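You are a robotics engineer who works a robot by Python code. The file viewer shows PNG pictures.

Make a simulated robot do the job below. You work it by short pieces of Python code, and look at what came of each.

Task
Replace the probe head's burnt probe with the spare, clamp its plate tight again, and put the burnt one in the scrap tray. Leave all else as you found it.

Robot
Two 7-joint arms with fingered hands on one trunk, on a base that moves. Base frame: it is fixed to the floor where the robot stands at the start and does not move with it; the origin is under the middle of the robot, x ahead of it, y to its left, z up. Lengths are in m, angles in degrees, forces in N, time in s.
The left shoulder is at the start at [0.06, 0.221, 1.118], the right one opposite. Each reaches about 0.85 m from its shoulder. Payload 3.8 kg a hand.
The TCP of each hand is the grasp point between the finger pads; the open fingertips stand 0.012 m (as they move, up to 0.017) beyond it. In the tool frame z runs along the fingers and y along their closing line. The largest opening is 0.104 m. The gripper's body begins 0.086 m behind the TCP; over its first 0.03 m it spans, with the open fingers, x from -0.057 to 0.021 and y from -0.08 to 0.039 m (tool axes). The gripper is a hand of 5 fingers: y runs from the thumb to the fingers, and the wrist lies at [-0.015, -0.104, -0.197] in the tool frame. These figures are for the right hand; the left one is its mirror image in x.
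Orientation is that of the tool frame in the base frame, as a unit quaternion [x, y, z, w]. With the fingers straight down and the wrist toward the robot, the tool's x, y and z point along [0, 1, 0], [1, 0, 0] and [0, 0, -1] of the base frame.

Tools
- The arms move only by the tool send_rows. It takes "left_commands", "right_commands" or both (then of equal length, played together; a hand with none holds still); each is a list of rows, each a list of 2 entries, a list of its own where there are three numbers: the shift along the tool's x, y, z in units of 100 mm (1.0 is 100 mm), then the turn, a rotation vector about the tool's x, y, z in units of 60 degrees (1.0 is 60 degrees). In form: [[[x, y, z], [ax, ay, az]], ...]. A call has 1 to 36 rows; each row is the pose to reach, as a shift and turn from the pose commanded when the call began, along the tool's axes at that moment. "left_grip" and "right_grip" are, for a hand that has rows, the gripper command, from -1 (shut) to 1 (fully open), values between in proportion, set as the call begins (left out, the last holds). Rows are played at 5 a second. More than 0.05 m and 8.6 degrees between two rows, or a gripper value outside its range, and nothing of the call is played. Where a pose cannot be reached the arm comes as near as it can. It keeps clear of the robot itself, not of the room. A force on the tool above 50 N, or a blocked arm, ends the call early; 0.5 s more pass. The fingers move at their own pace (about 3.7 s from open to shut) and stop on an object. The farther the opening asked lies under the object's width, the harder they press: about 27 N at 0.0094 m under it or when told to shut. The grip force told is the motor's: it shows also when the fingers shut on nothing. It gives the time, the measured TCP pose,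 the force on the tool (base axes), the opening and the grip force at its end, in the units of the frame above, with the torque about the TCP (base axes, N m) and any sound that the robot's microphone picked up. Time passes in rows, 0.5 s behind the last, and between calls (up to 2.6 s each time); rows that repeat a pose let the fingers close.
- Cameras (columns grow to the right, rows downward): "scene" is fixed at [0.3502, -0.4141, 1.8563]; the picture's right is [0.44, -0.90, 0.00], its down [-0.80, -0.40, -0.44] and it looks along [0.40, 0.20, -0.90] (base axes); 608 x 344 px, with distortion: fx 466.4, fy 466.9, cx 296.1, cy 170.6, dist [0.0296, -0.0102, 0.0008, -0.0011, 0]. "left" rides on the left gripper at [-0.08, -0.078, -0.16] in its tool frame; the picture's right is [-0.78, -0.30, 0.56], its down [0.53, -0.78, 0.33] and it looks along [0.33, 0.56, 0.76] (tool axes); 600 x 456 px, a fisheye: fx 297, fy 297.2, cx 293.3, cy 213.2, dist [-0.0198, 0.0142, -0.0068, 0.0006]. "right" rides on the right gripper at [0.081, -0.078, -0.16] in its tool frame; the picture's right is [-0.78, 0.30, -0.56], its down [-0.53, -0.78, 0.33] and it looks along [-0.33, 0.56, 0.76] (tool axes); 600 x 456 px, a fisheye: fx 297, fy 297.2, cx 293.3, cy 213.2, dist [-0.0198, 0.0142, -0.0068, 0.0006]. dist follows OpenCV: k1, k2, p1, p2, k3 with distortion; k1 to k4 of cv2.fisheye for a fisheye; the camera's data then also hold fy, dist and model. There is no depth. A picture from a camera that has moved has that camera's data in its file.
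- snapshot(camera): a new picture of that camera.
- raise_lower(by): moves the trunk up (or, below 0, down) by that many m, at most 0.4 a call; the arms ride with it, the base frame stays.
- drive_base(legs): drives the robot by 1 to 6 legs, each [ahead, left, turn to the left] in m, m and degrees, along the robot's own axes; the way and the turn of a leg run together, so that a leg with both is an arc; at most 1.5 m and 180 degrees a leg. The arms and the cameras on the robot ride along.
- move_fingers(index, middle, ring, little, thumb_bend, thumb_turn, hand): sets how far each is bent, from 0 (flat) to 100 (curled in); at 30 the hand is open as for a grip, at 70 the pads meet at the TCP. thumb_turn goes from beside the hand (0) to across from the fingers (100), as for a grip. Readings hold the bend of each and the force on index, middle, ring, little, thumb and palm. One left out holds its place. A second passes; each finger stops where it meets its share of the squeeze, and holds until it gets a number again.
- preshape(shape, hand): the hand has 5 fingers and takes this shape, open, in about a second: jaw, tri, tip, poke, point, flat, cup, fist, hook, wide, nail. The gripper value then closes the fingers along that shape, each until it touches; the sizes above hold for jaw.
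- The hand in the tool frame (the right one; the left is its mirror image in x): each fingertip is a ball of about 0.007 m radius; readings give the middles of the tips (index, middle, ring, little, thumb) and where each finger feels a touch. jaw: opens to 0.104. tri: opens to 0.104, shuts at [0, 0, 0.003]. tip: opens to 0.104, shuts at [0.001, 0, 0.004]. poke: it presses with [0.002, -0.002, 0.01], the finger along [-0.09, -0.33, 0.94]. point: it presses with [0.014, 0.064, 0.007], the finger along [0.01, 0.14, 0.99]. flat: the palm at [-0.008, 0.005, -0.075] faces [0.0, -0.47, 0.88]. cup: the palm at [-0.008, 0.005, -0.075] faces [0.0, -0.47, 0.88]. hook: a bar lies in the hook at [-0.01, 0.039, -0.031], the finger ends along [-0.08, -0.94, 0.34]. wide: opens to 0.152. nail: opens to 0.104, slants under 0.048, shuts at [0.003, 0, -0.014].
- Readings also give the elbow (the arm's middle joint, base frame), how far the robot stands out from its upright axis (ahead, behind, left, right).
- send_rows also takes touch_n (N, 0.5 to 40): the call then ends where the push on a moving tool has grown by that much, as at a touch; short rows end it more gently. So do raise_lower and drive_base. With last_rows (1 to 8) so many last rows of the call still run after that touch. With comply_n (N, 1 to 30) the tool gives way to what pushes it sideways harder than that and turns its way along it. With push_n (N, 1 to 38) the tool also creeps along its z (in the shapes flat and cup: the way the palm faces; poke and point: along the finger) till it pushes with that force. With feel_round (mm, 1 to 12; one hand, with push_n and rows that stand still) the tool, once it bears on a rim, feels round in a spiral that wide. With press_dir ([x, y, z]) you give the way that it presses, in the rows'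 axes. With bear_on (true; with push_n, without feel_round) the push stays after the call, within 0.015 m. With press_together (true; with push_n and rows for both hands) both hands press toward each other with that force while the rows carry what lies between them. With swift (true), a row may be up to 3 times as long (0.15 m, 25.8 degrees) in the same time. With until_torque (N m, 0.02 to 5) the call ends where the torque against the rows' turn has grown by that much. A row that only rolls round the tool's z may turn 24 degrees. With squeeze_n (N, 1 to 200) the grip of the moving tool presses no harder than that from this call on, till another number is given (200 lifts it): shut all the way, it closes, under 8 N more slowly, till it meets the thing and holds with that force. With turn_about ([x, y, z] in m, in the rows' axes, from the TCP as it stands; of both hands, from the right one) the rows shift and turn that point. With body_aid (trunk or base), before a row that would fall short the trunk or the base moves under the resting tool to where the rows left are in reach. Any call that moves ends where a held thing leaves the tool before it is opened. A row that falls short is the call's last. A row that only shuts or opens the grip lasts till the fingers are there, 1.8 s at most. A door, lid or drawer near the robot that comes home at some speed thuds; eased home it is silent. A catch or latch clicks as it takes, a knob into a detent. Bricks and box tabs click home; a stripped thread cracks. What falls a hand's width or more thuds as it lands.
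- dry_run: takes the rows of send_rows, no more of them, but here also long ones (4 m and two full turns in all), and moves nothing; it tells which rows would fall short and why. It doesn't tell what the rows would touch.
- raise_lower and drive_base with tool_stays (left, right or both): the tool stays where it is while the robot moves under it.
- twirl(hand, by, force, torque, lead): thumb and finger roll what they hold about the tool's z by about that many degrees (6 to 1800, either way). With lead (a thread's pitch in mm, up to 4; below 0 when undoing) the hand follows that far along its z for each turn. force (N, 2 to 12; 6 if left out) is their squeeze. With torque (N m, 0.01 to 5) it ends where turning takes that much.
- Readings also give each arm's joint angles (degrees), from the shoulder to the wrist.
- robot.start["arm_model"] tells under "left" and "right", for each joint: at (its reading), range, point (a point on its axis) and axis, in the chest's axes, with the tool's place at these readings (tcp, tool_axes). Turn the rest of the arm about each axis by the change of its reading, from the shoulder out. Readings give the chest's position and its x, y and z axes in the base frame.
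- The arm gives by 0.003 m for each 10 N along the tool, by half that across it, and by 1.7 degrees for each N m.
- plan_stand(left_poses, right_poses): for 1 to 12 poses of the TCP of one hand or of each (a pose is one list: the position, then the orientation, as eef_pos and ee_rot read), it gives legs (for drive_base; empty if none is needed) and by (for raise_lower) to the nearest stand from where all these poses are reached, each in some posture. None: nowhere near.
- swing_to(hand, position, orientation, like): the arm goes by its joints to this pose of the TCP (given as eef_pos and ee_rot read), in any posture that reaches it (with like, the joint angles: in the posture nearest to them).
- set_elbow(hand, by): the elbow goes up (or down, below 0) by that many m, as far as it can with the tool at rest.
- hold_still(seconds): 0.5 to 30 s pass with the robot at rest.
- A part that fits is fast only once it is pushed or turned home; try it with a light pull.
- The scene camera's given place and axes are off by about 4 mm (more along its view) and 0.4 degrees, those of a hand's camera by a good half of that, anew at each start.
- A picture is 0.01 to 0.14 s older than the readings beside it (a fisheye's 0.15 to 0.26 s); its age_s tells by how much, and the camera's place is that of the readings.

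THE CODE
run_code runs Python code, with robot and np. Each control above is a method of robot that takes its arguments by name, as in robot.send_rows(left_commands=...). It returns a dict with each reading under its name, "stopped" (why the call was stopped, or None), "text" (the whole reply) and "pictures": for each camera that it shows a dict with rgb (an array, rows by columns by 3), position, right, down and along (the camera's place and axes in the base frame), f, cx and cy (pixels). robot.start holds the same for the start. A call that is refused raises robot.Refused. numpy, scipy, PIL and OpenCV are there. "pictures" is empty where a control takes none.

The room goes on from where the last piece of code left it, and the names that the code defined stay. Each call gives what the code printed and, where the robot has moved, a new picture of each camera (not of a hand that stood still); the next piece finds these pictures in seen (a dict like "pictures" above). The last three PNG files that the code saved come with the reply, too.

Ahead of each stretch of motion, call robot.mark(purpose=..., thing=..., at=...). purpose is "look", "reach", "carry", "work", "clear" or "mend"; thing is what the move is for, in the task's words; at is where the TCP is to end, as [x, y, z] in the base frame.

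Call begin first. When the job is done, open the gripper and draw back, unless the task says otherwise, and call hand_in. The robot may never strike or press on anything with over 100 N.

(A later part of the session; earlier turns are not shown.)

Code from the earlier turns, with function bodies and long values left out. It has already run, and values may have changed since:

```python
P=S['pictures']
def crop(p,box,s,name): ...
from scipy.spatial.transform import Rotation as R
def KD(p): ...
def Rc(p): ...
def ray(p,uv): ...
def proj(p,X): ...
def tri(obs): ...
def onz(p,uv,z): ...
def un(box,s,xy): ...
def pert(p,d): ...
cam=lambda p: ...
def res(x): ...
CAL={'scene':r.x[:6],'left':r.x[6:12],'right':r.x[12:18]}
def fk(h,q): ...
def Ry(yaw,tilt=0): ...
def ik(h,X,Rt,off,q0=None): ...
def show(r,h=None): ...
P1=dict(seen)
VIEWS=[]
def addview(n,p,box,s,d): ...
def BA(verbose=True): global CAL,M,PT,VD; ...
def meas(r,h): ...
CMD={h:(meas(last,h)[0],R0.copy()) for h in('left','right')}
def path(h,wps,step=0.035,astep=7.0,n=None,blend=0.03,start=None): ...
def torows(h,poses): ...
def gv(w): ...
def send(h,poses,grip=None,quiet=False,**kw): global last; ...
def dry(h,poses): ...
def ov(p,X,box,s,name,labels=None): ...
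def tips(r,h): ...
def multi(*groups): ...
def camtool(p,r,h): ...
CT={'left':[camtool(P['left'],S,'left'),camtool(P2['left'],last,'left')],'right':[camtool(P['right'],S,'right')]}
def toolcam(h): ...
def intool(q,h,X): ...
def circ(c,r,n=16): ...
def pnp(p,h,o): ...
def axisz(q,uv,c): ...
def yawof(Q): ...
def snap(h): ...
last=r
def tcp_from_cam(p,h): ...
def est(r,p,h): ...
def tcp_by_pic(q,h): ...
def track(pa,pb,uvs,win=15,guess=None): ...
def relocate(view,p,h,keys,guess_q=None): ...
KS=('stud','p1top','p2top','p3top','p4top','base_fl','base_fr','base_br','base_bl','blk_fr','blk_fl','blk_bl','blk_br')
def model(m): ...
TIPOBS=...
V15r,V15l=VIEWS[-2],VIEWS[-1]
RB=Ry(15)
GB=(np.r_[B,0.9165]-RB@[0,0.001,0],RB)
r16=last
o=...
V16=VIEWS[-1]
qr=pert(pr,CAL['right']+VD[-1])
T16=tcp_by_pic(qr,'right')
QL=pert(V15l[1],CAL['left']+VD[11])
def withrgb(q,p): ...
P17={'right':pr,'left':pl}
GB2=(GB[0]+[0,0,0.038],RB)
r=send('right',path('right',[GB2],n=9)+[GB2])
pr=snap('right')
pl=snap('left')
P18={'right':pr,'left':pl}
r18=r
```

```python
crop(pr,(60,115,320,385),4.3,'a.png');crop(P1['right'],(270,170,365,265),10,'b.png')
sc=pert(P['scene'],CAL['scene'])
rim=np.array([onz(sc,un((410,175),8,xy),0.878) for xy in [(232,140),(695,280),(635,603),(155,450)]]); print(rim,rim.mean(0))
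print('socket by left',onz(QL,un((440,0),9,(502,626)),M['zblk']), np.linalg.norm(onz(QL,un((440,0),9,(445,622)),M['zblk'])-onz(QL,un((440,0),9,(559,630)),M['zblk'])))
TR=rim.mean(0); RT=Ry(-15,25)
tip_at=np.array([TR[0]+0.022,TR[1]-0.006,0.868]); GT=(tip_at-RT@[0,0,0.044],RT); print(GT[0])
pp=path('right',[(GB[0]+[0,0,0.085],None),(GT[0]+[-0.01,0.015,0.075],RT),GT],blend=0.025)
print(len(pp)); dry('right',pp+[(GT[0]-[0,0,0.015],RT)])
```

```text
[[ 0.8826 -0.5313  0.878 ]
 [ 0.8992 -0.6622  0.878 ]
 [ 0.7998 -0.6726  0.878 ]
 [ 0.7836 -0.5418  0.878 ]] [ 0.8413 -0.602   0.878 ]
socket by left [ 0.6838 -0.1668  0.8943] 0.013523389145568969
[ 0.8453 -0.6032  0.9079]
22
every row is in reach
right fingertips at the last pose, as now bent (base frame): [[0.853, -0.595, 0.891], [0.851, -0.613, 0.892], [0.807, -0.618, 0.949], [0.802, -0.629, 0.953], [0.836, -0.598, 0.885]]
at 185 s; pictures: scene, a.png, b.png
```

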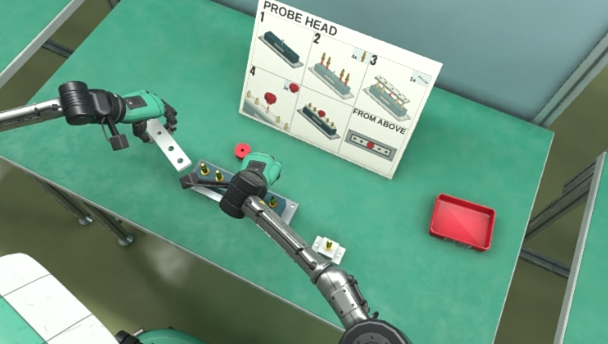

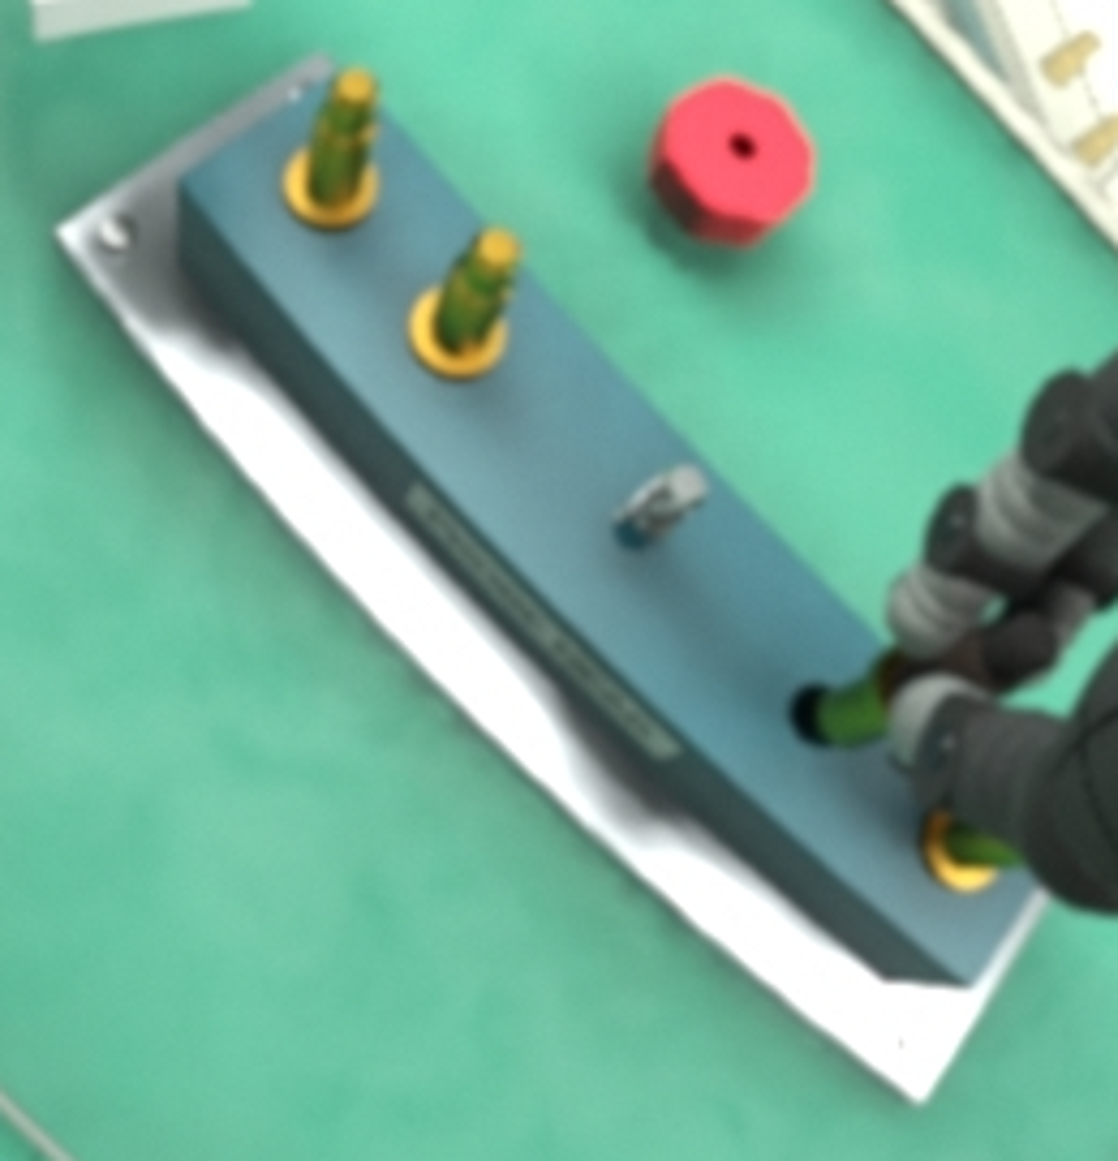

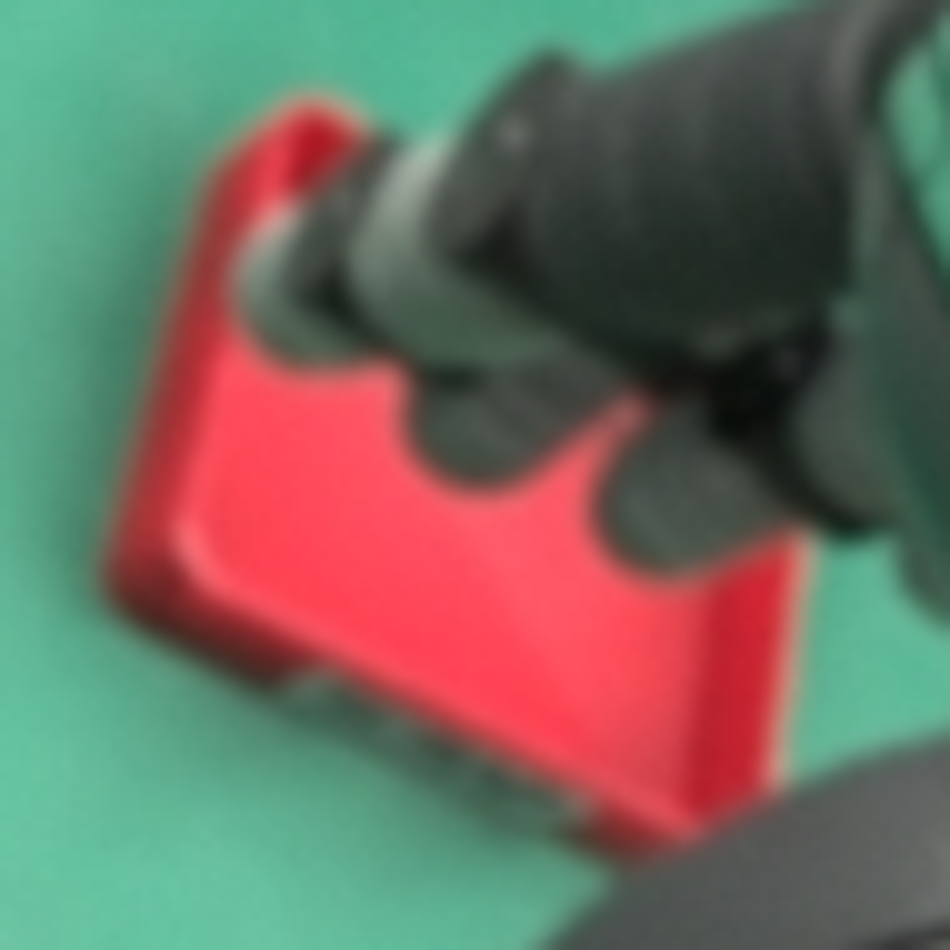

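```python
o18=multi(((60,115),4.3,dict(p1top=(356,86),p2top=(497,246),p1col=(331,185),p2col=(459,329),stud=(687,484),blk_fl=(180,180),base_fl=(55,232),base_fr=(920,1105),blk_fr_bot=(882,979),blk_fr=(971,987),base_bl=(322,52))),((220,210),9,dict(p3sock=(270,640))))
VIEWS.remove(V16) if False else None
VIEWS[12]=('right',P18['right'],o18); CT['right'].append(camtool(P18['right'],r18,'right')); BA(); V18=VIEWS[12]
QL=pert(V15l[1],CAL['left']+VD[11]); qr=pert(P18['right'],CAL['right']+VD[12]); T18=tcp_by_pic(qr,'right')
top=tri([(qr,un((220,210),9,(725,478))),(QL,un((440,0),9,(423,84)))]); bot=tri([(qr,un((220,210),9,(326,648))),(QL,un((440,0),9,(516,536)))])
print(top,bot,PT['p3sock'])
print('tray corner',tri([(sc,un((410,175),8,(172,440))),(pert(P1['right'],CAL['right']+VD[4]),un((270,170),10,(190,560)))]))
robot.mark(purpose='carry',thing='burnt probe',at=(GT[0]-[0,0,0.012]).tolist())
r=send('right',pp+[GT])
pr=snap('right'); crop(pr,(170,170,370,370),5.5,'a.png')
ps=snap('scene'); crop(ps,(400,165,520,285),8,'b.png')
```

```text
0 scene rms 0.24 worst blk_fr_bot 0.51 [ 0. -0. -0. -0.  0.  0.]
1 left rms 0.36 worst h_fl 0.72 [ 0.0008  0.     -0.0001  0.0012  0.0008 -0.0011]
2 right rms 0.34 worst base_fr 0.78 [ 0.0004  0.0006 -0.0003 -0.0019 -0.0004  0.0012]
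3 left rms 0.17 worst base_br 0.32 [-0.0005  0.0009 -0.     -0.0002  0.      0.0015]
4 right rms 0.49 worst blk_fr_bot 1.55 [-0.0009 -0.0007 -0.001   0.0004 -0.0027 -0.0002]
5 left rms 0.24 worst sp_collar 0.86 [ 0.0001 -0.0007  0.0008 -0.0001  0.0004  0.0028]
6 left rms 0.23 worst blk_fr 0.62 [ 0.0005 -0.0007  0.0002 -0.0003  0.001  -0.0004]
7 left rms 0.26 worst plate_bl 0.55 [ 0.0003  0.0003  0.0005 -0.0003  0.0005  0.0014]
8 left rms 0.31 worst base_br 0.64 [-0.0002  0.0002  0.0004  0.0012 -0.001  -0.0023]
9 left rms 0.37 worst p3top 1.09 [-0.0011 -0.0004 -0.0019 -0.0002 -0.0008 -0.0004]
10 right rms 0.29 worst p3col 0.66 [ 0.     -0.001   0.0012  0.0015  0.0013  0.    ]
11 left rms 0.23 worst p4col 0.5 [ 0.0005  0.0003  0.     -0.0006  0.0007 -0.0011]
12 right rms 0.31 worst base_fr 0.72 [-0.0002 -0.0001  0.0001  0.0014  0.0006 -0.0003]
cx=0.6839(0.4) cy=-0.1166(0.4) yaw=-0.0068(1.6) znut=0.9370(0.9) zpt=0.9316(0.8) zpl=0.9083(0.8) zb=0.8579(0.9) a1=0.0500(0.1) a2=0.0884(0.2) plx=0.0171(0.1) ply=0.1061(0.2) bx=0.0389(0.1) by=0.1340(0.3) hx=0.6521(0.6) hy=-0.3560(0.6) hyaw=-0.0142(3.8) hsx=0.0200(0.1) hsy=0.0351(0.2) zh=0.8557(1.0) zsp=0.9177(0.9) zcol=0.8799(1.0) zblk=0.8945(0.8) kx=0.0218(0.1) ky=0.1094(0.2) zstud=0.9242(0.8) zc=0.8981(0.8)
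{'scene': array([ 0.0038, -0.0004, -0.0097, -0.001 ,  0.0077,  0.0017]), 'left': array([-0.0009,  0.0006, -0.0016,  0.0013,  0.0015,  0.001 ]), 'right': array([ 0.0014, -0.0013, -0.0008,  0.0012,  0.0001,  0.0013])}
TCP by picture [ 0.6808 -0.1666  0.954 ] yaw 15.01 z axis [ 0.0008  0.0035 -1.    ]
(array([ 0.6834, -0.1661,  0.9683]), array([ 0.1797, -0.1559,  0.2505,  0.1795])) (array([ 0.6806, -0.1673,  0.9088]), array([ 0.3369, -0.3127,  0.4737,  0.2867])) [ 0.6836 -0.1666  0.8945]
tray corner (array([ 0.7884, -0.5457,  0.8763]), array([ 0.0595,  0.3772, -0.0128, -0.2786]))
stopped: None
clock: 190.1
right_eef_pos: [0.843, -0.6029, 0.9075]
right_ee_rot: [0.775, 0.594, 0.132, 0.172]
right_contact_force: [0.7, 0.5, -1.0]
right_ft_torque: [0.0, 0.0, 0.0]
right_width: 0.0027
right_grip_force: 5.9
right_shape: tri
right_bend: [70.0, 69.0, 100.0, 100.0, 68.0, 100.0]
right_finger forces: [1.6, 3.7, 0.0, 0.1, 5.2, 0.0]
right_fingertips: [[0.0091, 0.0049, 0.0039], [-0.0088, 0.0077, 0.0038], [-0.0252, -0.0044, -0.0648], [-0.037, -0.0046, -0.0695], [0.0014, -0.0109, 0.0024]]
right_touch: [[0.0038, 0.0033, 0.0039], [-0.0067, 0.0049, 0.0042], -, -, [-0.001, -0.0048, 0.0024]]
right_joint angles: [-54.4, 118.7, 40.3, 78.7, 35.9, -21.7, 82.9]
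right_elbow: [0.3601, -0.589, 1.1607]
right joints allow a turn about the tool's z of: [90.0, -70.0]
robot x, y, heading: [0.1512, -0.1217, -0.0]
chest position: [0.1699, -0.1212, 1.1228]
meas-cmd mm [-2.3  0.3 -0.4] deg [ 0.   -0.04 -0.06]
at 190 s; pictures: scene, right, a.png, b.png
```

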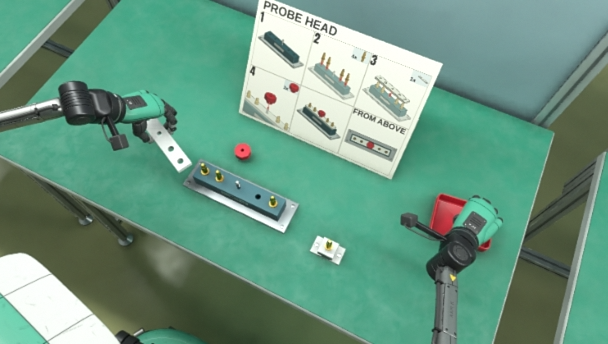

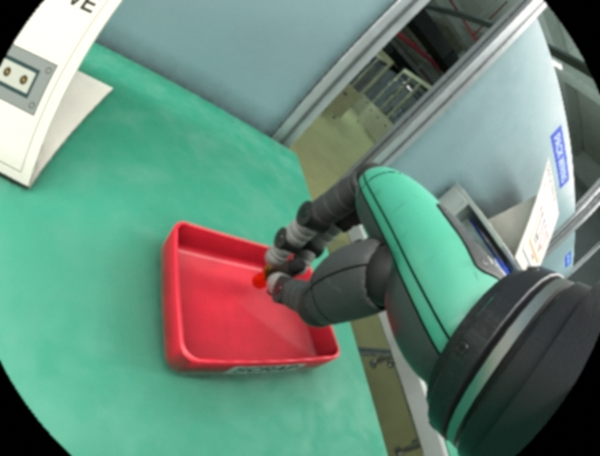

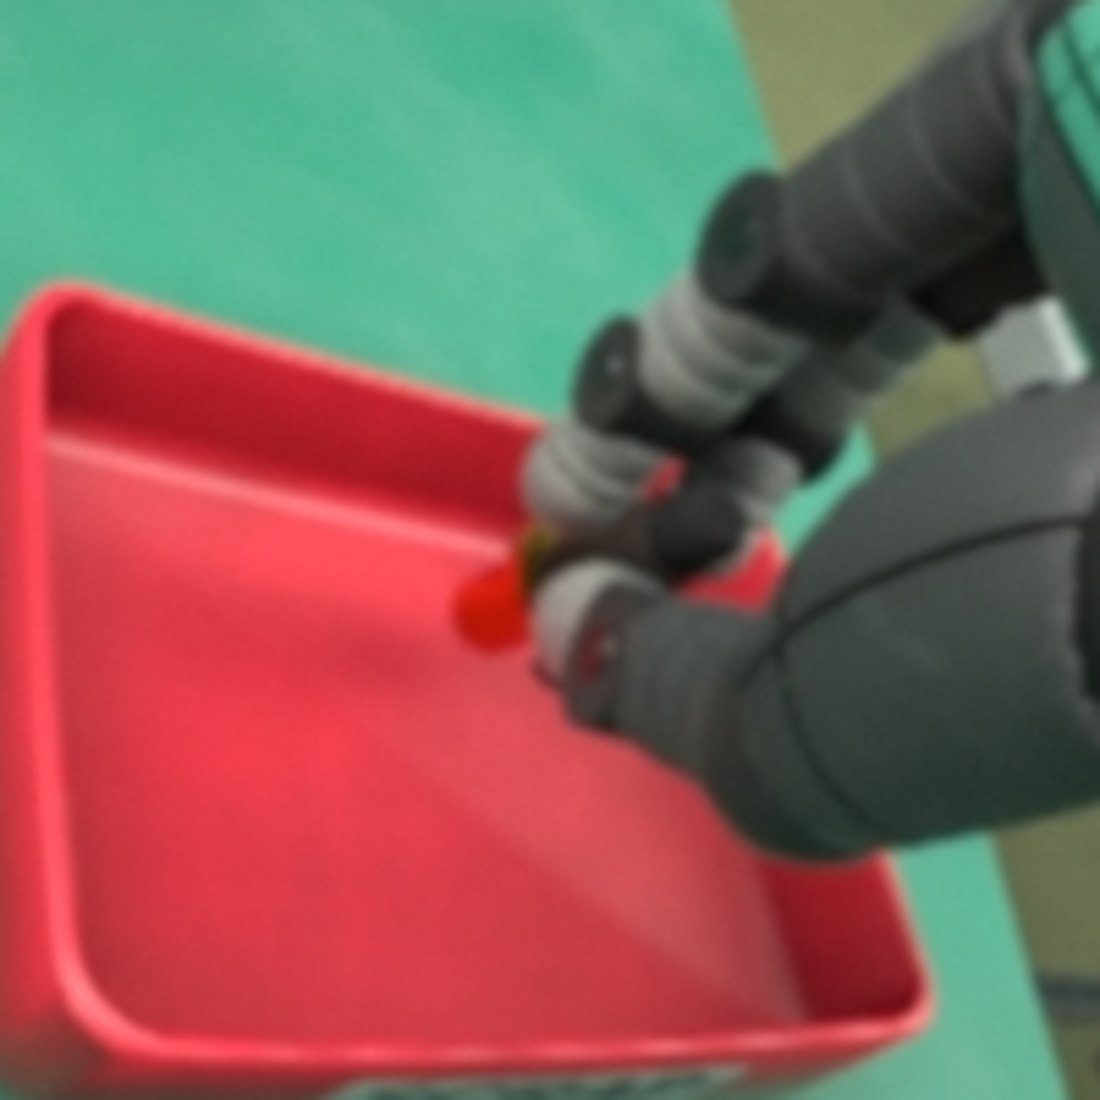

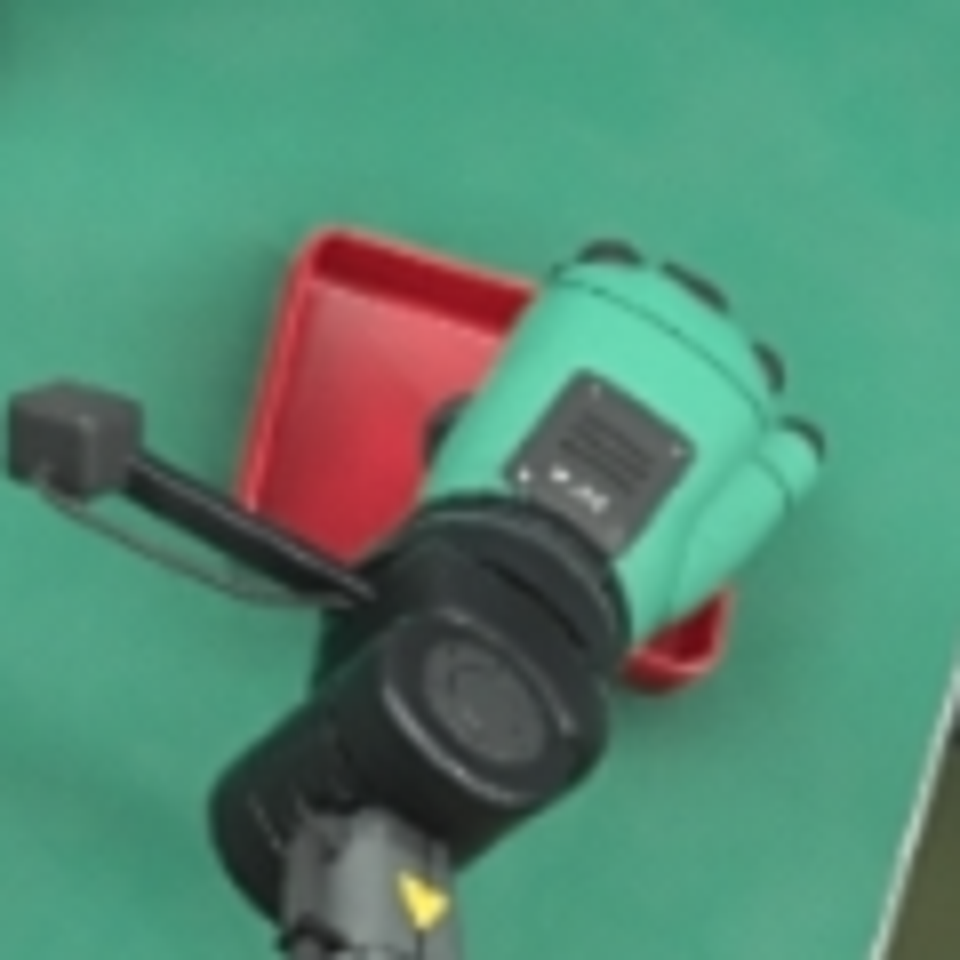

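```python
GT2=(GT[0]-[0,0,0.009],RT)
r=send('right',path('right',[GT2],n=3),quiet=True); print(r['right_contact_force'])
robot.mark(purpose='clear',thing='burnt probe',at=GT2[0].tolist())
r=send('right',[GT2]*4,grip=gv(0.036))
pr=snap('right'); crop(pr,(150,180,370,400),5,'a.png')
```

```text
meas-cmd mm [0.6 0.1 0. ] deg [-0.06  0.05 -0.08]
[0.1, -0.2, -1.2]
stopped: None
clock: 193.4
right_eef_pos: [0.8457, -0.603, 0.8989]
right_ee_rot: [0.775, 0.594, 0.132, 0.172]
right_contact_force: [0.1, 0.2, 0.1]
right_mean force: [-0.15, -0.03, -0.17]
right_ft_torque: [-0.02, 0.01, 0.01]
right_width: 0.0342
right_grip_force: 0.2
right_shape: tri
right_bend: [56.0, 56.0, 95.0, 96.0, 57.0, 100.0]
right_finger forces: [0.0, 0.1, 0.0, 0.1, 0.0, 0.0]
right_fingertips: [[0.0087, 0.0244, 0.0037], [-0.0087, 0.0247, 0.0036], [-0.025, -0.0079, -0.0552], [-0.0372, -0.0078, -0.0618], [0.0002, -0.0263, 0.0027]]
right_joint angles: [-55.2, 119.7, 39.0, 78.0, 32.6, -20.9, 87.4]
right_elbow: [0.3634, -0.5863, 1.1635]
right joints allow a turn about the tool's z of: [90.0, -70.0]
robot x, y, heading: [0.1512, -0.1217, -0.0]
chest position: [0.1698, -0.1224, 1.124]
meas-cmd mm [0.4 0.2 0. ] deg [ 0.   -0.04 -0.06]
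at 193 s; pictures: scene, right, a.png
```

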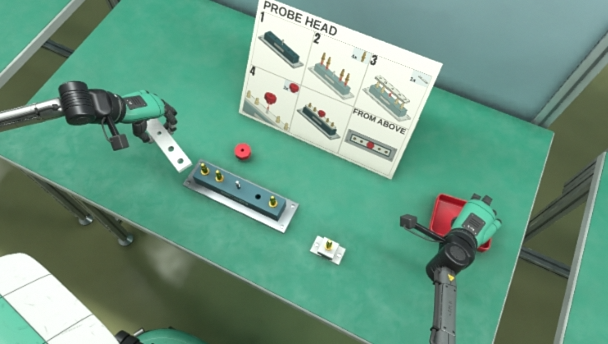

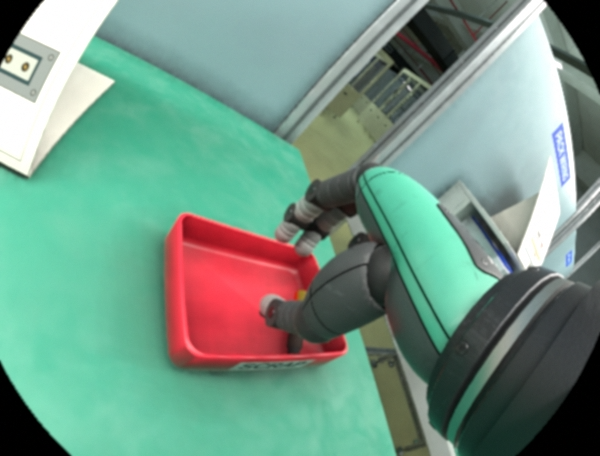

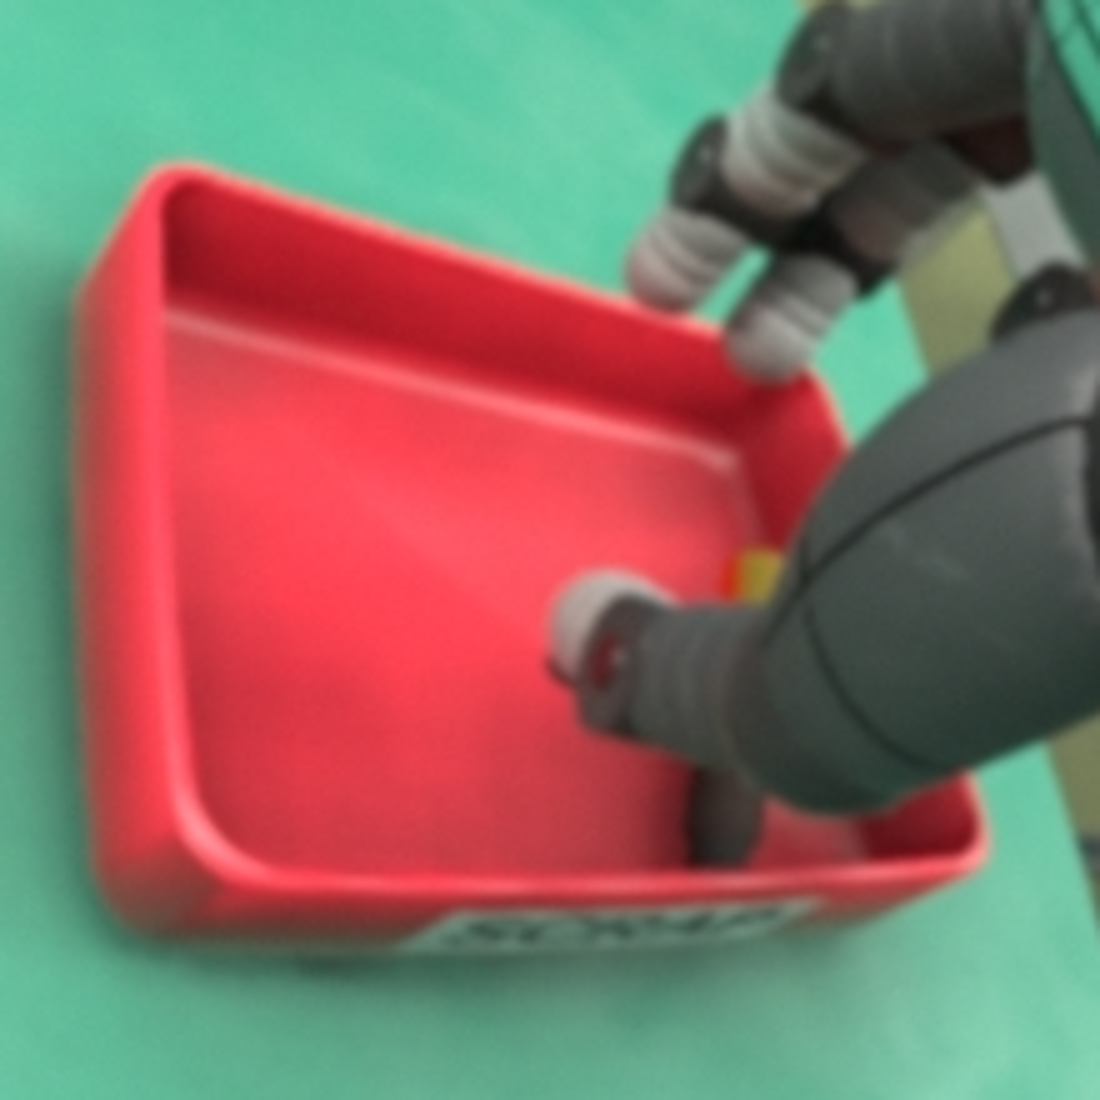

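```python
SP=PT['sp_top'].copy()
gs=np.r_[SP[:2],0.903]-RB@[0.0005,0.0018,0]
H=(gs+[0,0,0.033],RB)
pp=path('right',[(GT2[0]+[-0.005,0.005,0.06],None),(gs+[0,0,0.07],RB),H],blend=0.03)
robot.mark(purpose='reach',thing='spare probe',at=gs.tolist())
r=send('right',pp+[H]*2)
pr=snap('right'); P19={'right':pr}; r19=r; CT['right'].append(camtool(pr,r,'right'))
KH=('sp_top','sp_collar','h_fl','h_fr','h_bl','h_br')
ov(pert(pr,CAL['right']),np.vstack([[PT[k] for k in KH],tips(r,'right')]),(190,210,330,340),8,'a.png')
ov(pert(pr,CAL['right']),np.vstack([[PT[k] for k in KS]]),(0,30,200,240),5.5,'b.png')
```

```text
stopped: None
clock: 197.1
right_eef_pos: [0.6509, -0.3549, 0.9377]
right_ee_rot: [0.61, 0.792, 0.002, -0.002]
right_contact_force: [-0.8, -0.2, 0.1]
right_mean force: [0.0, -0.24, -0.34]
right_ft_torque: [0.01, 0.0, -0.04]
right_width: 0.0342
right_grip_force: 0.1
right_shape: tri
right_bend: [56.0, 56.0, 95.0, 96.0, 57.0, 100.0]
right_finger forces: [0.0, 0.1, 0.0, 0.0, 0.1, 0.1]
right_fingertips: [[0.0087, 0.0244, 0.0037], [-0.0087, 0.0247, 0.0036], [-0.025, -0.0079, -0.0552], [-0.0372, -0.0078, -0.0618], [0.0002, -0.0263, 0.0027]]
right_joint angles: [-17.1, 121.1, 21.7, 123.3, 82.1, -37.7, 45.3]
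right_elbow: [0.3082, -0.5835, 1.2452]
right joints allow a turn about the tool's z of: [140.0, -170.0]
robot x, y, heading: [0.1512, -0.1217, -0.0]
chest position: [0.1697, -0.1224, 1.124]
meas-cmd mm [0.4 2.  1.7] deg [ 0.32  0.04 -0.21]
at 197 s; pictures: scene, right, a.png, b.png
```

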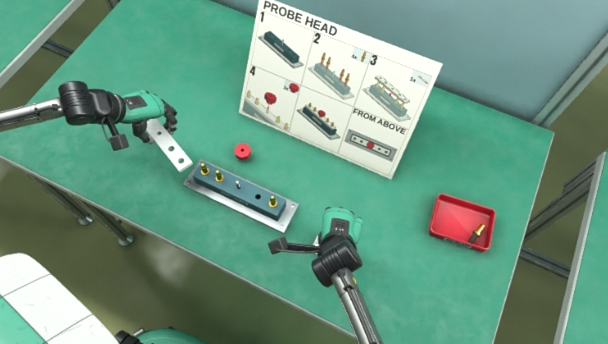

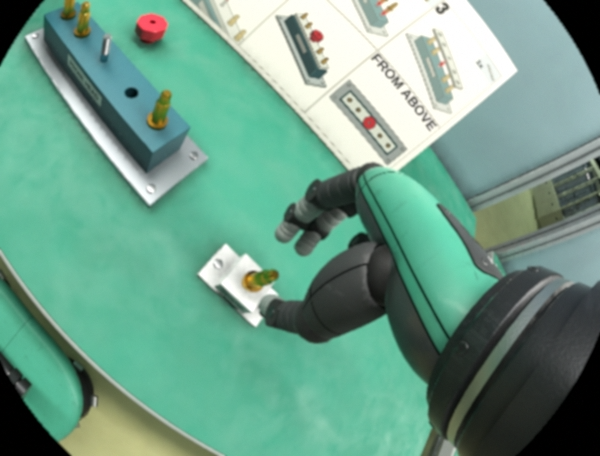

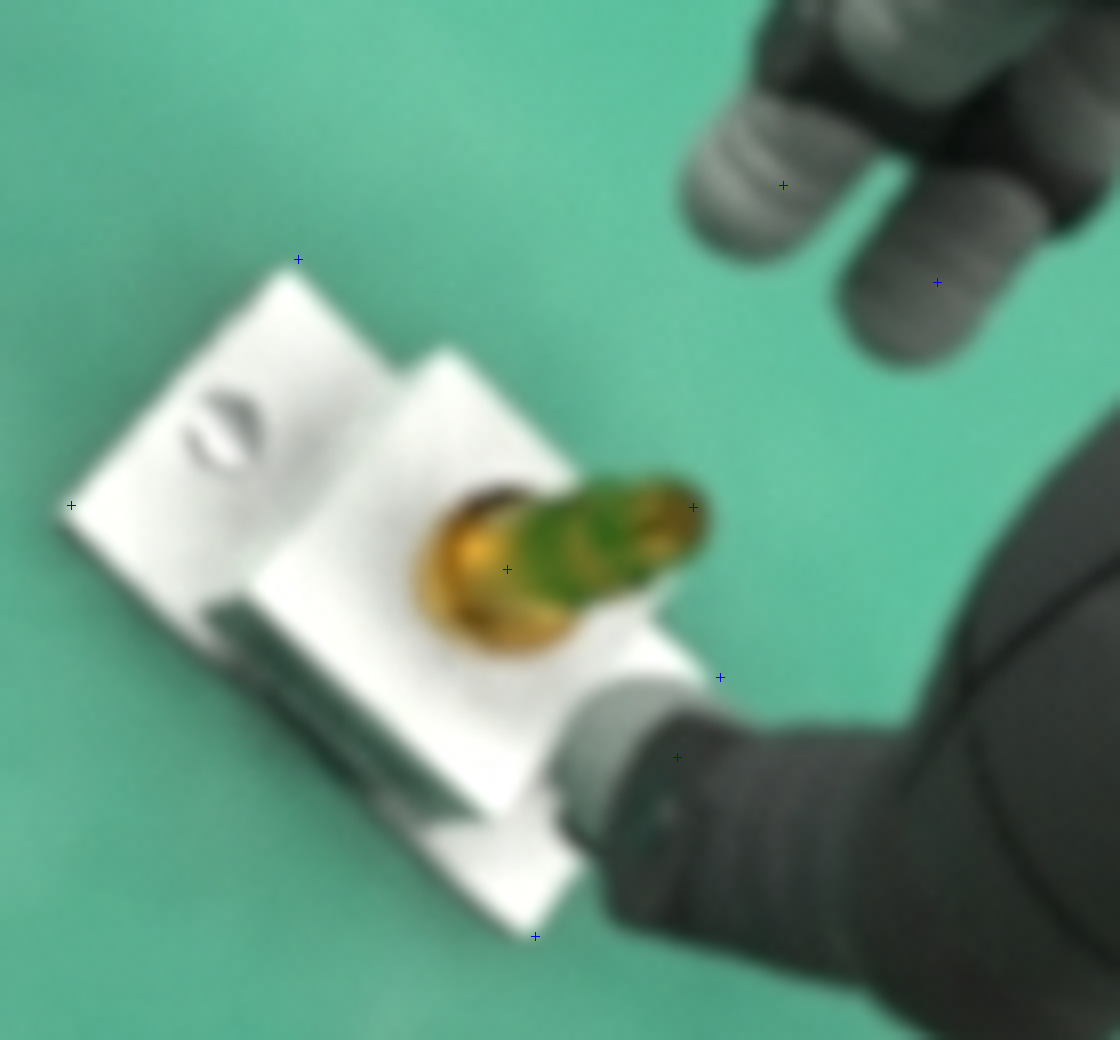

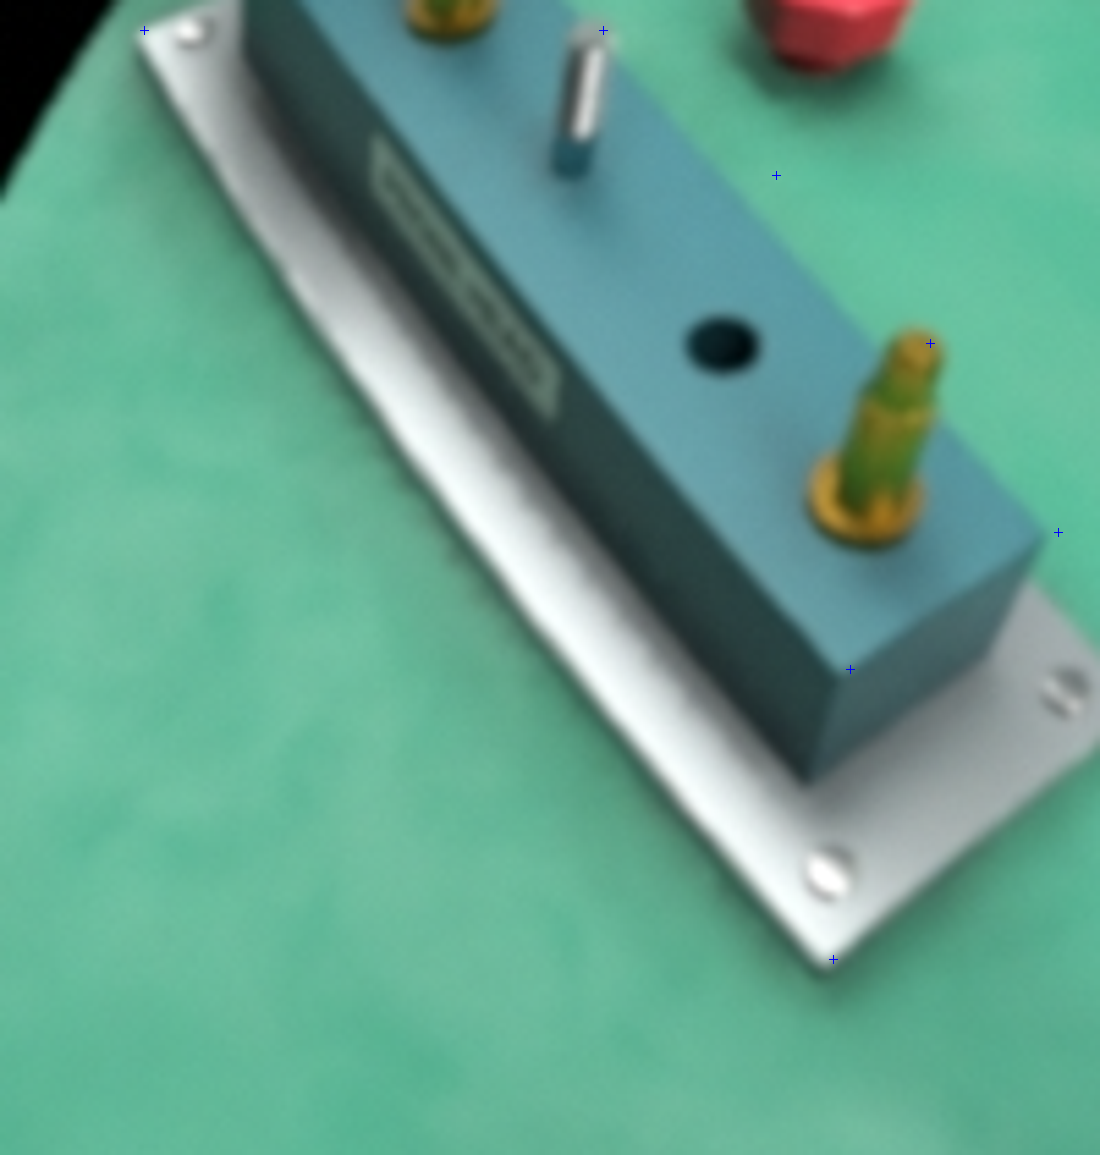

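```python
for j in (0,1,2,4): VIEWS[j][2].pop('sp_collar',None)
o=multi(((190,210),8,dict(sp_top=(678,514),sp_collar=(510,569),h_bl=(290,263),h_fl=(58,512),h_fr=(528,942))),((0,30),5.5,dict(base_fl=(133,38),stud=(591,37),p3sock=(723,345),p4top=(918,348),p4col=(866,491),blk_fr=(839,673),blk_br=(1045,538),blk_fr_bot=(805,788),base_fr=(826,971))))
VIEWS.append(('right',pr,o)); V19=VIEWS[-1]
TIPOBS+=[('right',np.array([0.0087,0.0244,0.0037]),un((190,210),8,(751,196))),('right',np.array([-0.0087,0.0247,0.0036]),un((190,210),8,(908,299)))]
BA(); QL=pert(V15l[1],CAL['left']+VD[11])
qr=pert(pr,CAL['right']+VD[-1]); T19=tcp_by_pic(qr,'right')
print('spare in tool',intool(qr,'right',PT['sp_top']))
T18=tcp_by_pic(pert(P18['right'],CAL['right']+VD[12]),'right')
# burnt probe as it stood in the settled grip
q17=relocate(V16,P17['right'],'right',['p1top','p2top','p1col','p2col','stud','base_fl','base_fr','blk_fl']); T17=tcp_by_pic(q17,'right'); print('burnt in tool',intool(q17,'right',PT['p3top']),intool(q17,'right',PT['p3sock']))
for k in ('sp_top','sp_collar'): print(k,tri([(pert(VIEWS[j][1],CAL[VIEWS[j][0]]+VD[j]),VIEWS[j][2][k]) for j in (5,10,13)]))
```

```text
0 scene rms 0.24 worst h_bl 0.51 [ 0. -0. -0. -0.  0.  0.]
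1 left rms 0.35 worst h_fl 0.8 [ 0.0008 -0.     -0.0001  0.0013  0.0006 -0.0006]
2 right rms 0.34 worst blk_fr_bot 0.79 [ 0.0003  0.0006 -0.0003 -0.0016 -0.0006  0.0002]
3 left rms 0.17 worst base_br 0.34 [-0.0005  0.0009 -0.0001 -0.0002  0.      0.0015]
4 right rms 0.43 worst blk_fr_bot 1.51 [-0.0009 -0.0004 -0.0012  0.0003 -0.003  -0.0004]
5 left rms 0.21 worst base_br 0.44 [ 0.0001 -0.0007  0.0008 -0.0001  0.0004  0.0025]
6 left rms 0.24 worst blk_fr 0.64 [ 0.0005 -0.0007  0.0002 -0.0002  0.0011 -0.0004]
7 left rms 0.27 worst plate_bl 0.55 [ 0.0002  0.0004  0.0005 -0.0005  0.0005  0.0013]
8 left rms 0.33 worst base_br 0.7 [-0.0001  0.0002  0.0004  0.0012 -0.001  -0.0024]
9 left rms 0.37 worst p3top 1.08 [-0.001  -0.0004 -0.0019 -0.0002 -0.0006 -0.0005]
10 right rms 0.33 worst sp_collar 1.0 [-0.0002 -0.001   0.0011  0.0017  0.0012 -0.0009]
11 left rms 0.24 worst p4col 0.54 [ 0.0005  0.0003  0.     -0.0005  0.0007 -0.0011]
12 right rms 0.3 worst base_fr 0.67 [-0.0004 -0.     -0.      0.0016  0.0002 -0.0009]
13 right rms 0.37 worst base_fr 0.97 [ 0.0006 -0.0005  0.0005 -0.0004  0.0007  0.0032]
cx=0.6839(0.4) cy=-0.1167(0.4) yaw=-0.0068(1.6) znut=0.9370(0.8) zpt=0.9316(0.8) zpl=0.9083(0.8) zb=0.8577(0.8) a1=0.0500(0.1) a2=0.0884(0.2) plx=0.0171(0.1) ply=0.1061(0.2) bx=0.0390(0.1) by=0.1341(0.2) hx=0.6521(0.6) hy=-0.3560(0.5) hyaw=-0.0136(3.4) hsx=0.0201(0.1) hsy=0.0352(0.1) zh=0.8557(0.9) zsp=0.9176(0.9) zcol=0.8811(1.0) zblk=0.8945(0.8) kx=0.0217(0.1) ky=0.1094(0.2) zstud=0.9241(0.8) zc=0.8982(0.8)
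{'scene': array([ 0.0038, -0.0003, -0.0101, -0.001 ,  0.0078,  0.0019]), 'left': array([-0.0009,  0.0006, -0.0017,  0.0013,  0.0017,  0.0011]), 'right': array([ 0.0018, -0.0012, -0.0007,  0.0009, -0.0001,  0.0021])}
TCP by picture [ 0.65   -0.355   0.9361] yaw 14.74 z axis [-0.0003  0.0059 -1.    ]
spare in tool [-0.0016  0.0018  0.0185]
TCP by picture [ 0.6806 -0.1664  0.954 ] yaw 15.02 z axis [ 0.0006  0.0037 -1.    ]
pnp [-0.0001 -0.0023  0.0003  0.0014  0.0024  0.0002] res [ 0.2  0.5 -1.3 -0.3  0.3  0.  -0.  -0.2  0.1 -0.3 -0.1 -0.6  0.4  0.3  0.7  0.3]
TCP by picture [ 0.6819 -0.1662  0.9165] yaw 15.0 z axis [ 0.0017  0.0039 -1.    ]
burnt in tool [-0.0009  0.0015 -0.0151] [-0.001   0.0014  0.0219]
sp_top (array([ 0.6518, -0.3558,  0.918 ]), array([ 0.1815,  0.2416, -0.1072,  0.1579,  0.3265, -0.1979]))
sp_collar (array([ 0.6527, -0.3566,  0.8801]), array([-0.5741,  0.209 ,  0.7857, -0.2272, -0.5122,  0.4895]))
at 197 s; pictures: none, as the robot has not moved
```

```python
CMD['right']=(T19[0].copy(),R.from_matrix([T19[1],meas(r19,'right')[1]]).mean().as_matrix())
SP=PT['sp_top'].copy()
GS=(SP-RB@[0.0002,0.0015,-0.015],RB)
r=send('right',path('right',[GS],n=6)+[GS]*2,quiet=True)
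pr=snap('right'); P20={'right':pr}; r20=r
ov(pert(pr,CAL['right']),np.vstack([[PT[k] for k in KH]]),(190,210,330,345),8,'a.png')
q20=relocate(V19,pr,'right',['h_bl','h_fl','p3sock','p4top','p4col','base_fr','blk_fr_bot','blk_fr']); T20=tcp_by_pic(q20,'right'); print(intool(q20,'right',PT['sp_top']))
```

```text
meas-cmd mm [-0.7  0.2  0.7] deg [-0.16 -0.02  0.27]
pnp [-0.0006 -0.0014  0.0013  0.0015  0.0001  0.0014] res [-0.3 -0.2 -0.2 -0.1 -0.2  1.1  0.1 -0.1  0.5 -1.3 -0.4 -0.3  0.6 -0.4 -0.1  1.2]
TCP by picture [ 0.6508 -0.3576  0.9023] yaw 15.16 z axis [ 0.0029 -0.0006 -0.9999]
[ 0.0012  0.0017 -0.0153]
at 199 s; pictures: scene, right, a.png
```

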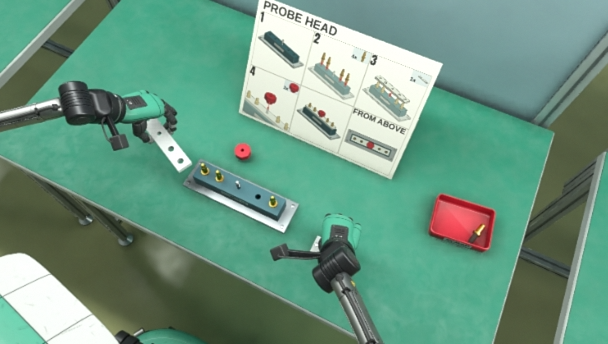

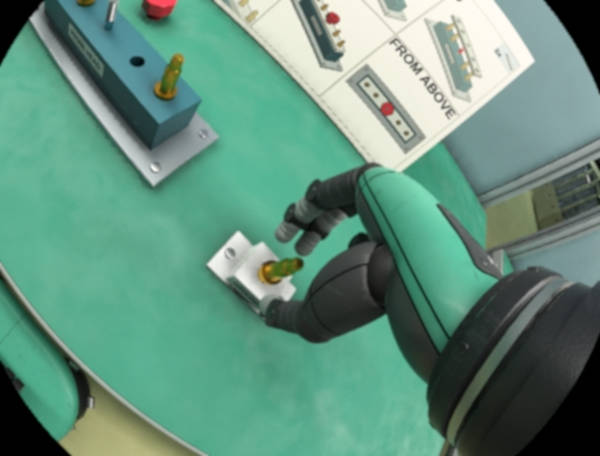

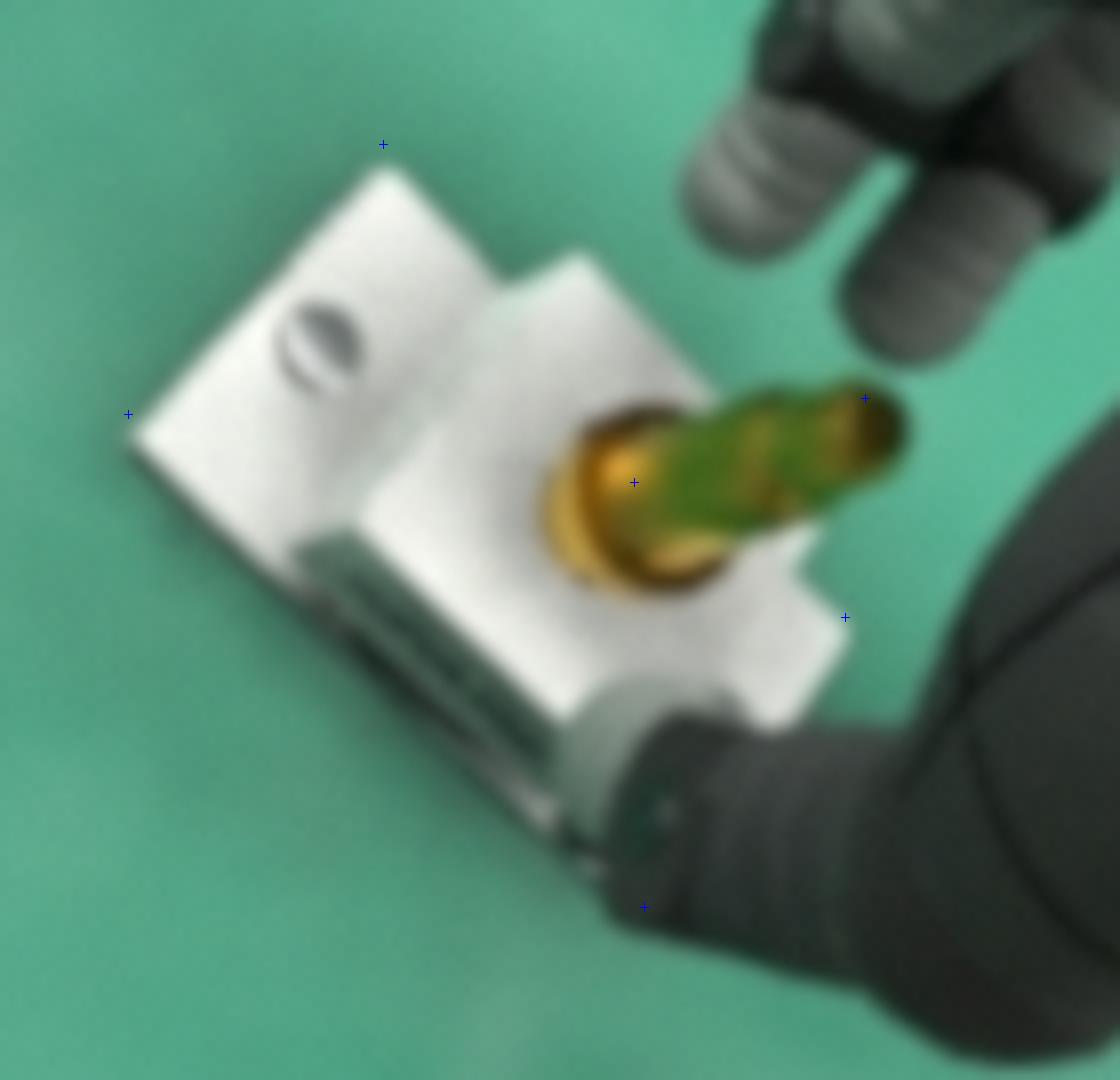

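```python
r=send('right',[GS]*7,grip=-1,squeeze_n=10)
pr=snap('right'); P21={'right':pr}; crop(pr,(220,210,340,320),9,'a.png')
ff=r['right_finger forces']
if min(ff[0],ff[1],ff[4])>1.5:
    GS2=(GS[0]+[0,0,0.038],RB)
    robot.mark(purpose='carry',thing='spare probe',at=GS2[0].tolist())
    r=send('right',path('right',[GS2],n=8))
    pr=snap('right'); P22={'right':pr}; crop(pr,(220,210,340,320),9,'b.png')
```

```text
stopped: None
clock: 201.7
right_eef_pos: [0.6501, -0.3564, 0.9033]
right_ee_rot: [0.607, 0.795, -0.001, 0.001]
right_contact_force: [-0.2, 0.1, 0.6]
right_mean force: [0.07, -0.04, 0.03]
right_ft_torque: [0.01, -0.02, -0.01]
right_width: 0.0032
right_grip_force: 8.7
right_shape: tri
right_bend: [69.0, 70.0, 100.0, 100.0, 68.0, 100.0]
right_finger forces: [4.8, 4.0, 0.0, 0.0, 8.0, 0.1]
right_fingertips: [[0.0094, 0.0085, 0.0033], [-0.0094, 0.0063, 0.0032], [-0.0248, -0.0051, -0.0654], [-0.037, -0.006, -0.0701], [0.0006, -0.01, 0.0027]]
right_touch: [[0.0054, 0.0047, 0.0042], [-0.0054, 0.0038, 0.0034], -, -, [0.0, -0.0045, 0.0031]]
right_joint angles: [-22.1, 121.6, 20.7, 123.2, 74.1, -34.2, 50.4]
right_elbow: [0.3194, -0.5837, 1.2394]
right joints allow a turn about the tool's z of: [140.0, -10.0]
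robot x, y, heading: [0.1512, -0.1217, -0.0]
chest position: [0.1697, -0.1224, 1.124]
meas-cmd mm [-0.6  0.2  0.7] deg [-0.16 -0.02  0.27]
stopped: None
clock: 203.8
right_eef_pos: [0.6497, -0.356, 0.9405]
right_ee_rot: [0.607, 0.795, -0.001, 0.001]
right_contact_force: [0.5, -0.5, -1.8]
right_ft_torque: [-0.02, -0.02, 0.03]
right_width: 0.0032
right_grip_force: 8.9
right_shape: tri
right_bend: [69.0, 70.0, 100.0, 100.0, 68.0, 100.0]
right_finger forces: [4.8, 4.0, 0.1, 0.0, 7.9, 0.0]
right_fingertips: [[0.0094, 0.0085, 0.0033], [-0.0094, 0.0063, 0.0032], [-0.0237, -0.0038, -0.066], [-0.0373, -0.0044, -0.0697], [0.0006, -0.01, 0.0027]]
right_touch: [[0.0054, 0.0045, 0.0039], [-0.005, 0.0038, 0.0037], -, -, [-0.0001, -0.0036, 0.0028]]
right_joint angles: [-16.3, 120.9, 21.6, 123.3, 82.8, -38.1, 44.0]
right_elbow: [0.3037, -0.5895, 1.2477]
right joints allow a turn about the tool's z of: [140.0, -170.0]
robot x, y, heading: [0.1512, -0.1217, -0.0]
chest position: [0.1696, -0.1224, 1.124]
meas-cmd mm [-1.   0.6 -0.1] deg [-0.16 -0.02  0.27]
at 204 s; pictures: scene, right, a.png, b.png
```

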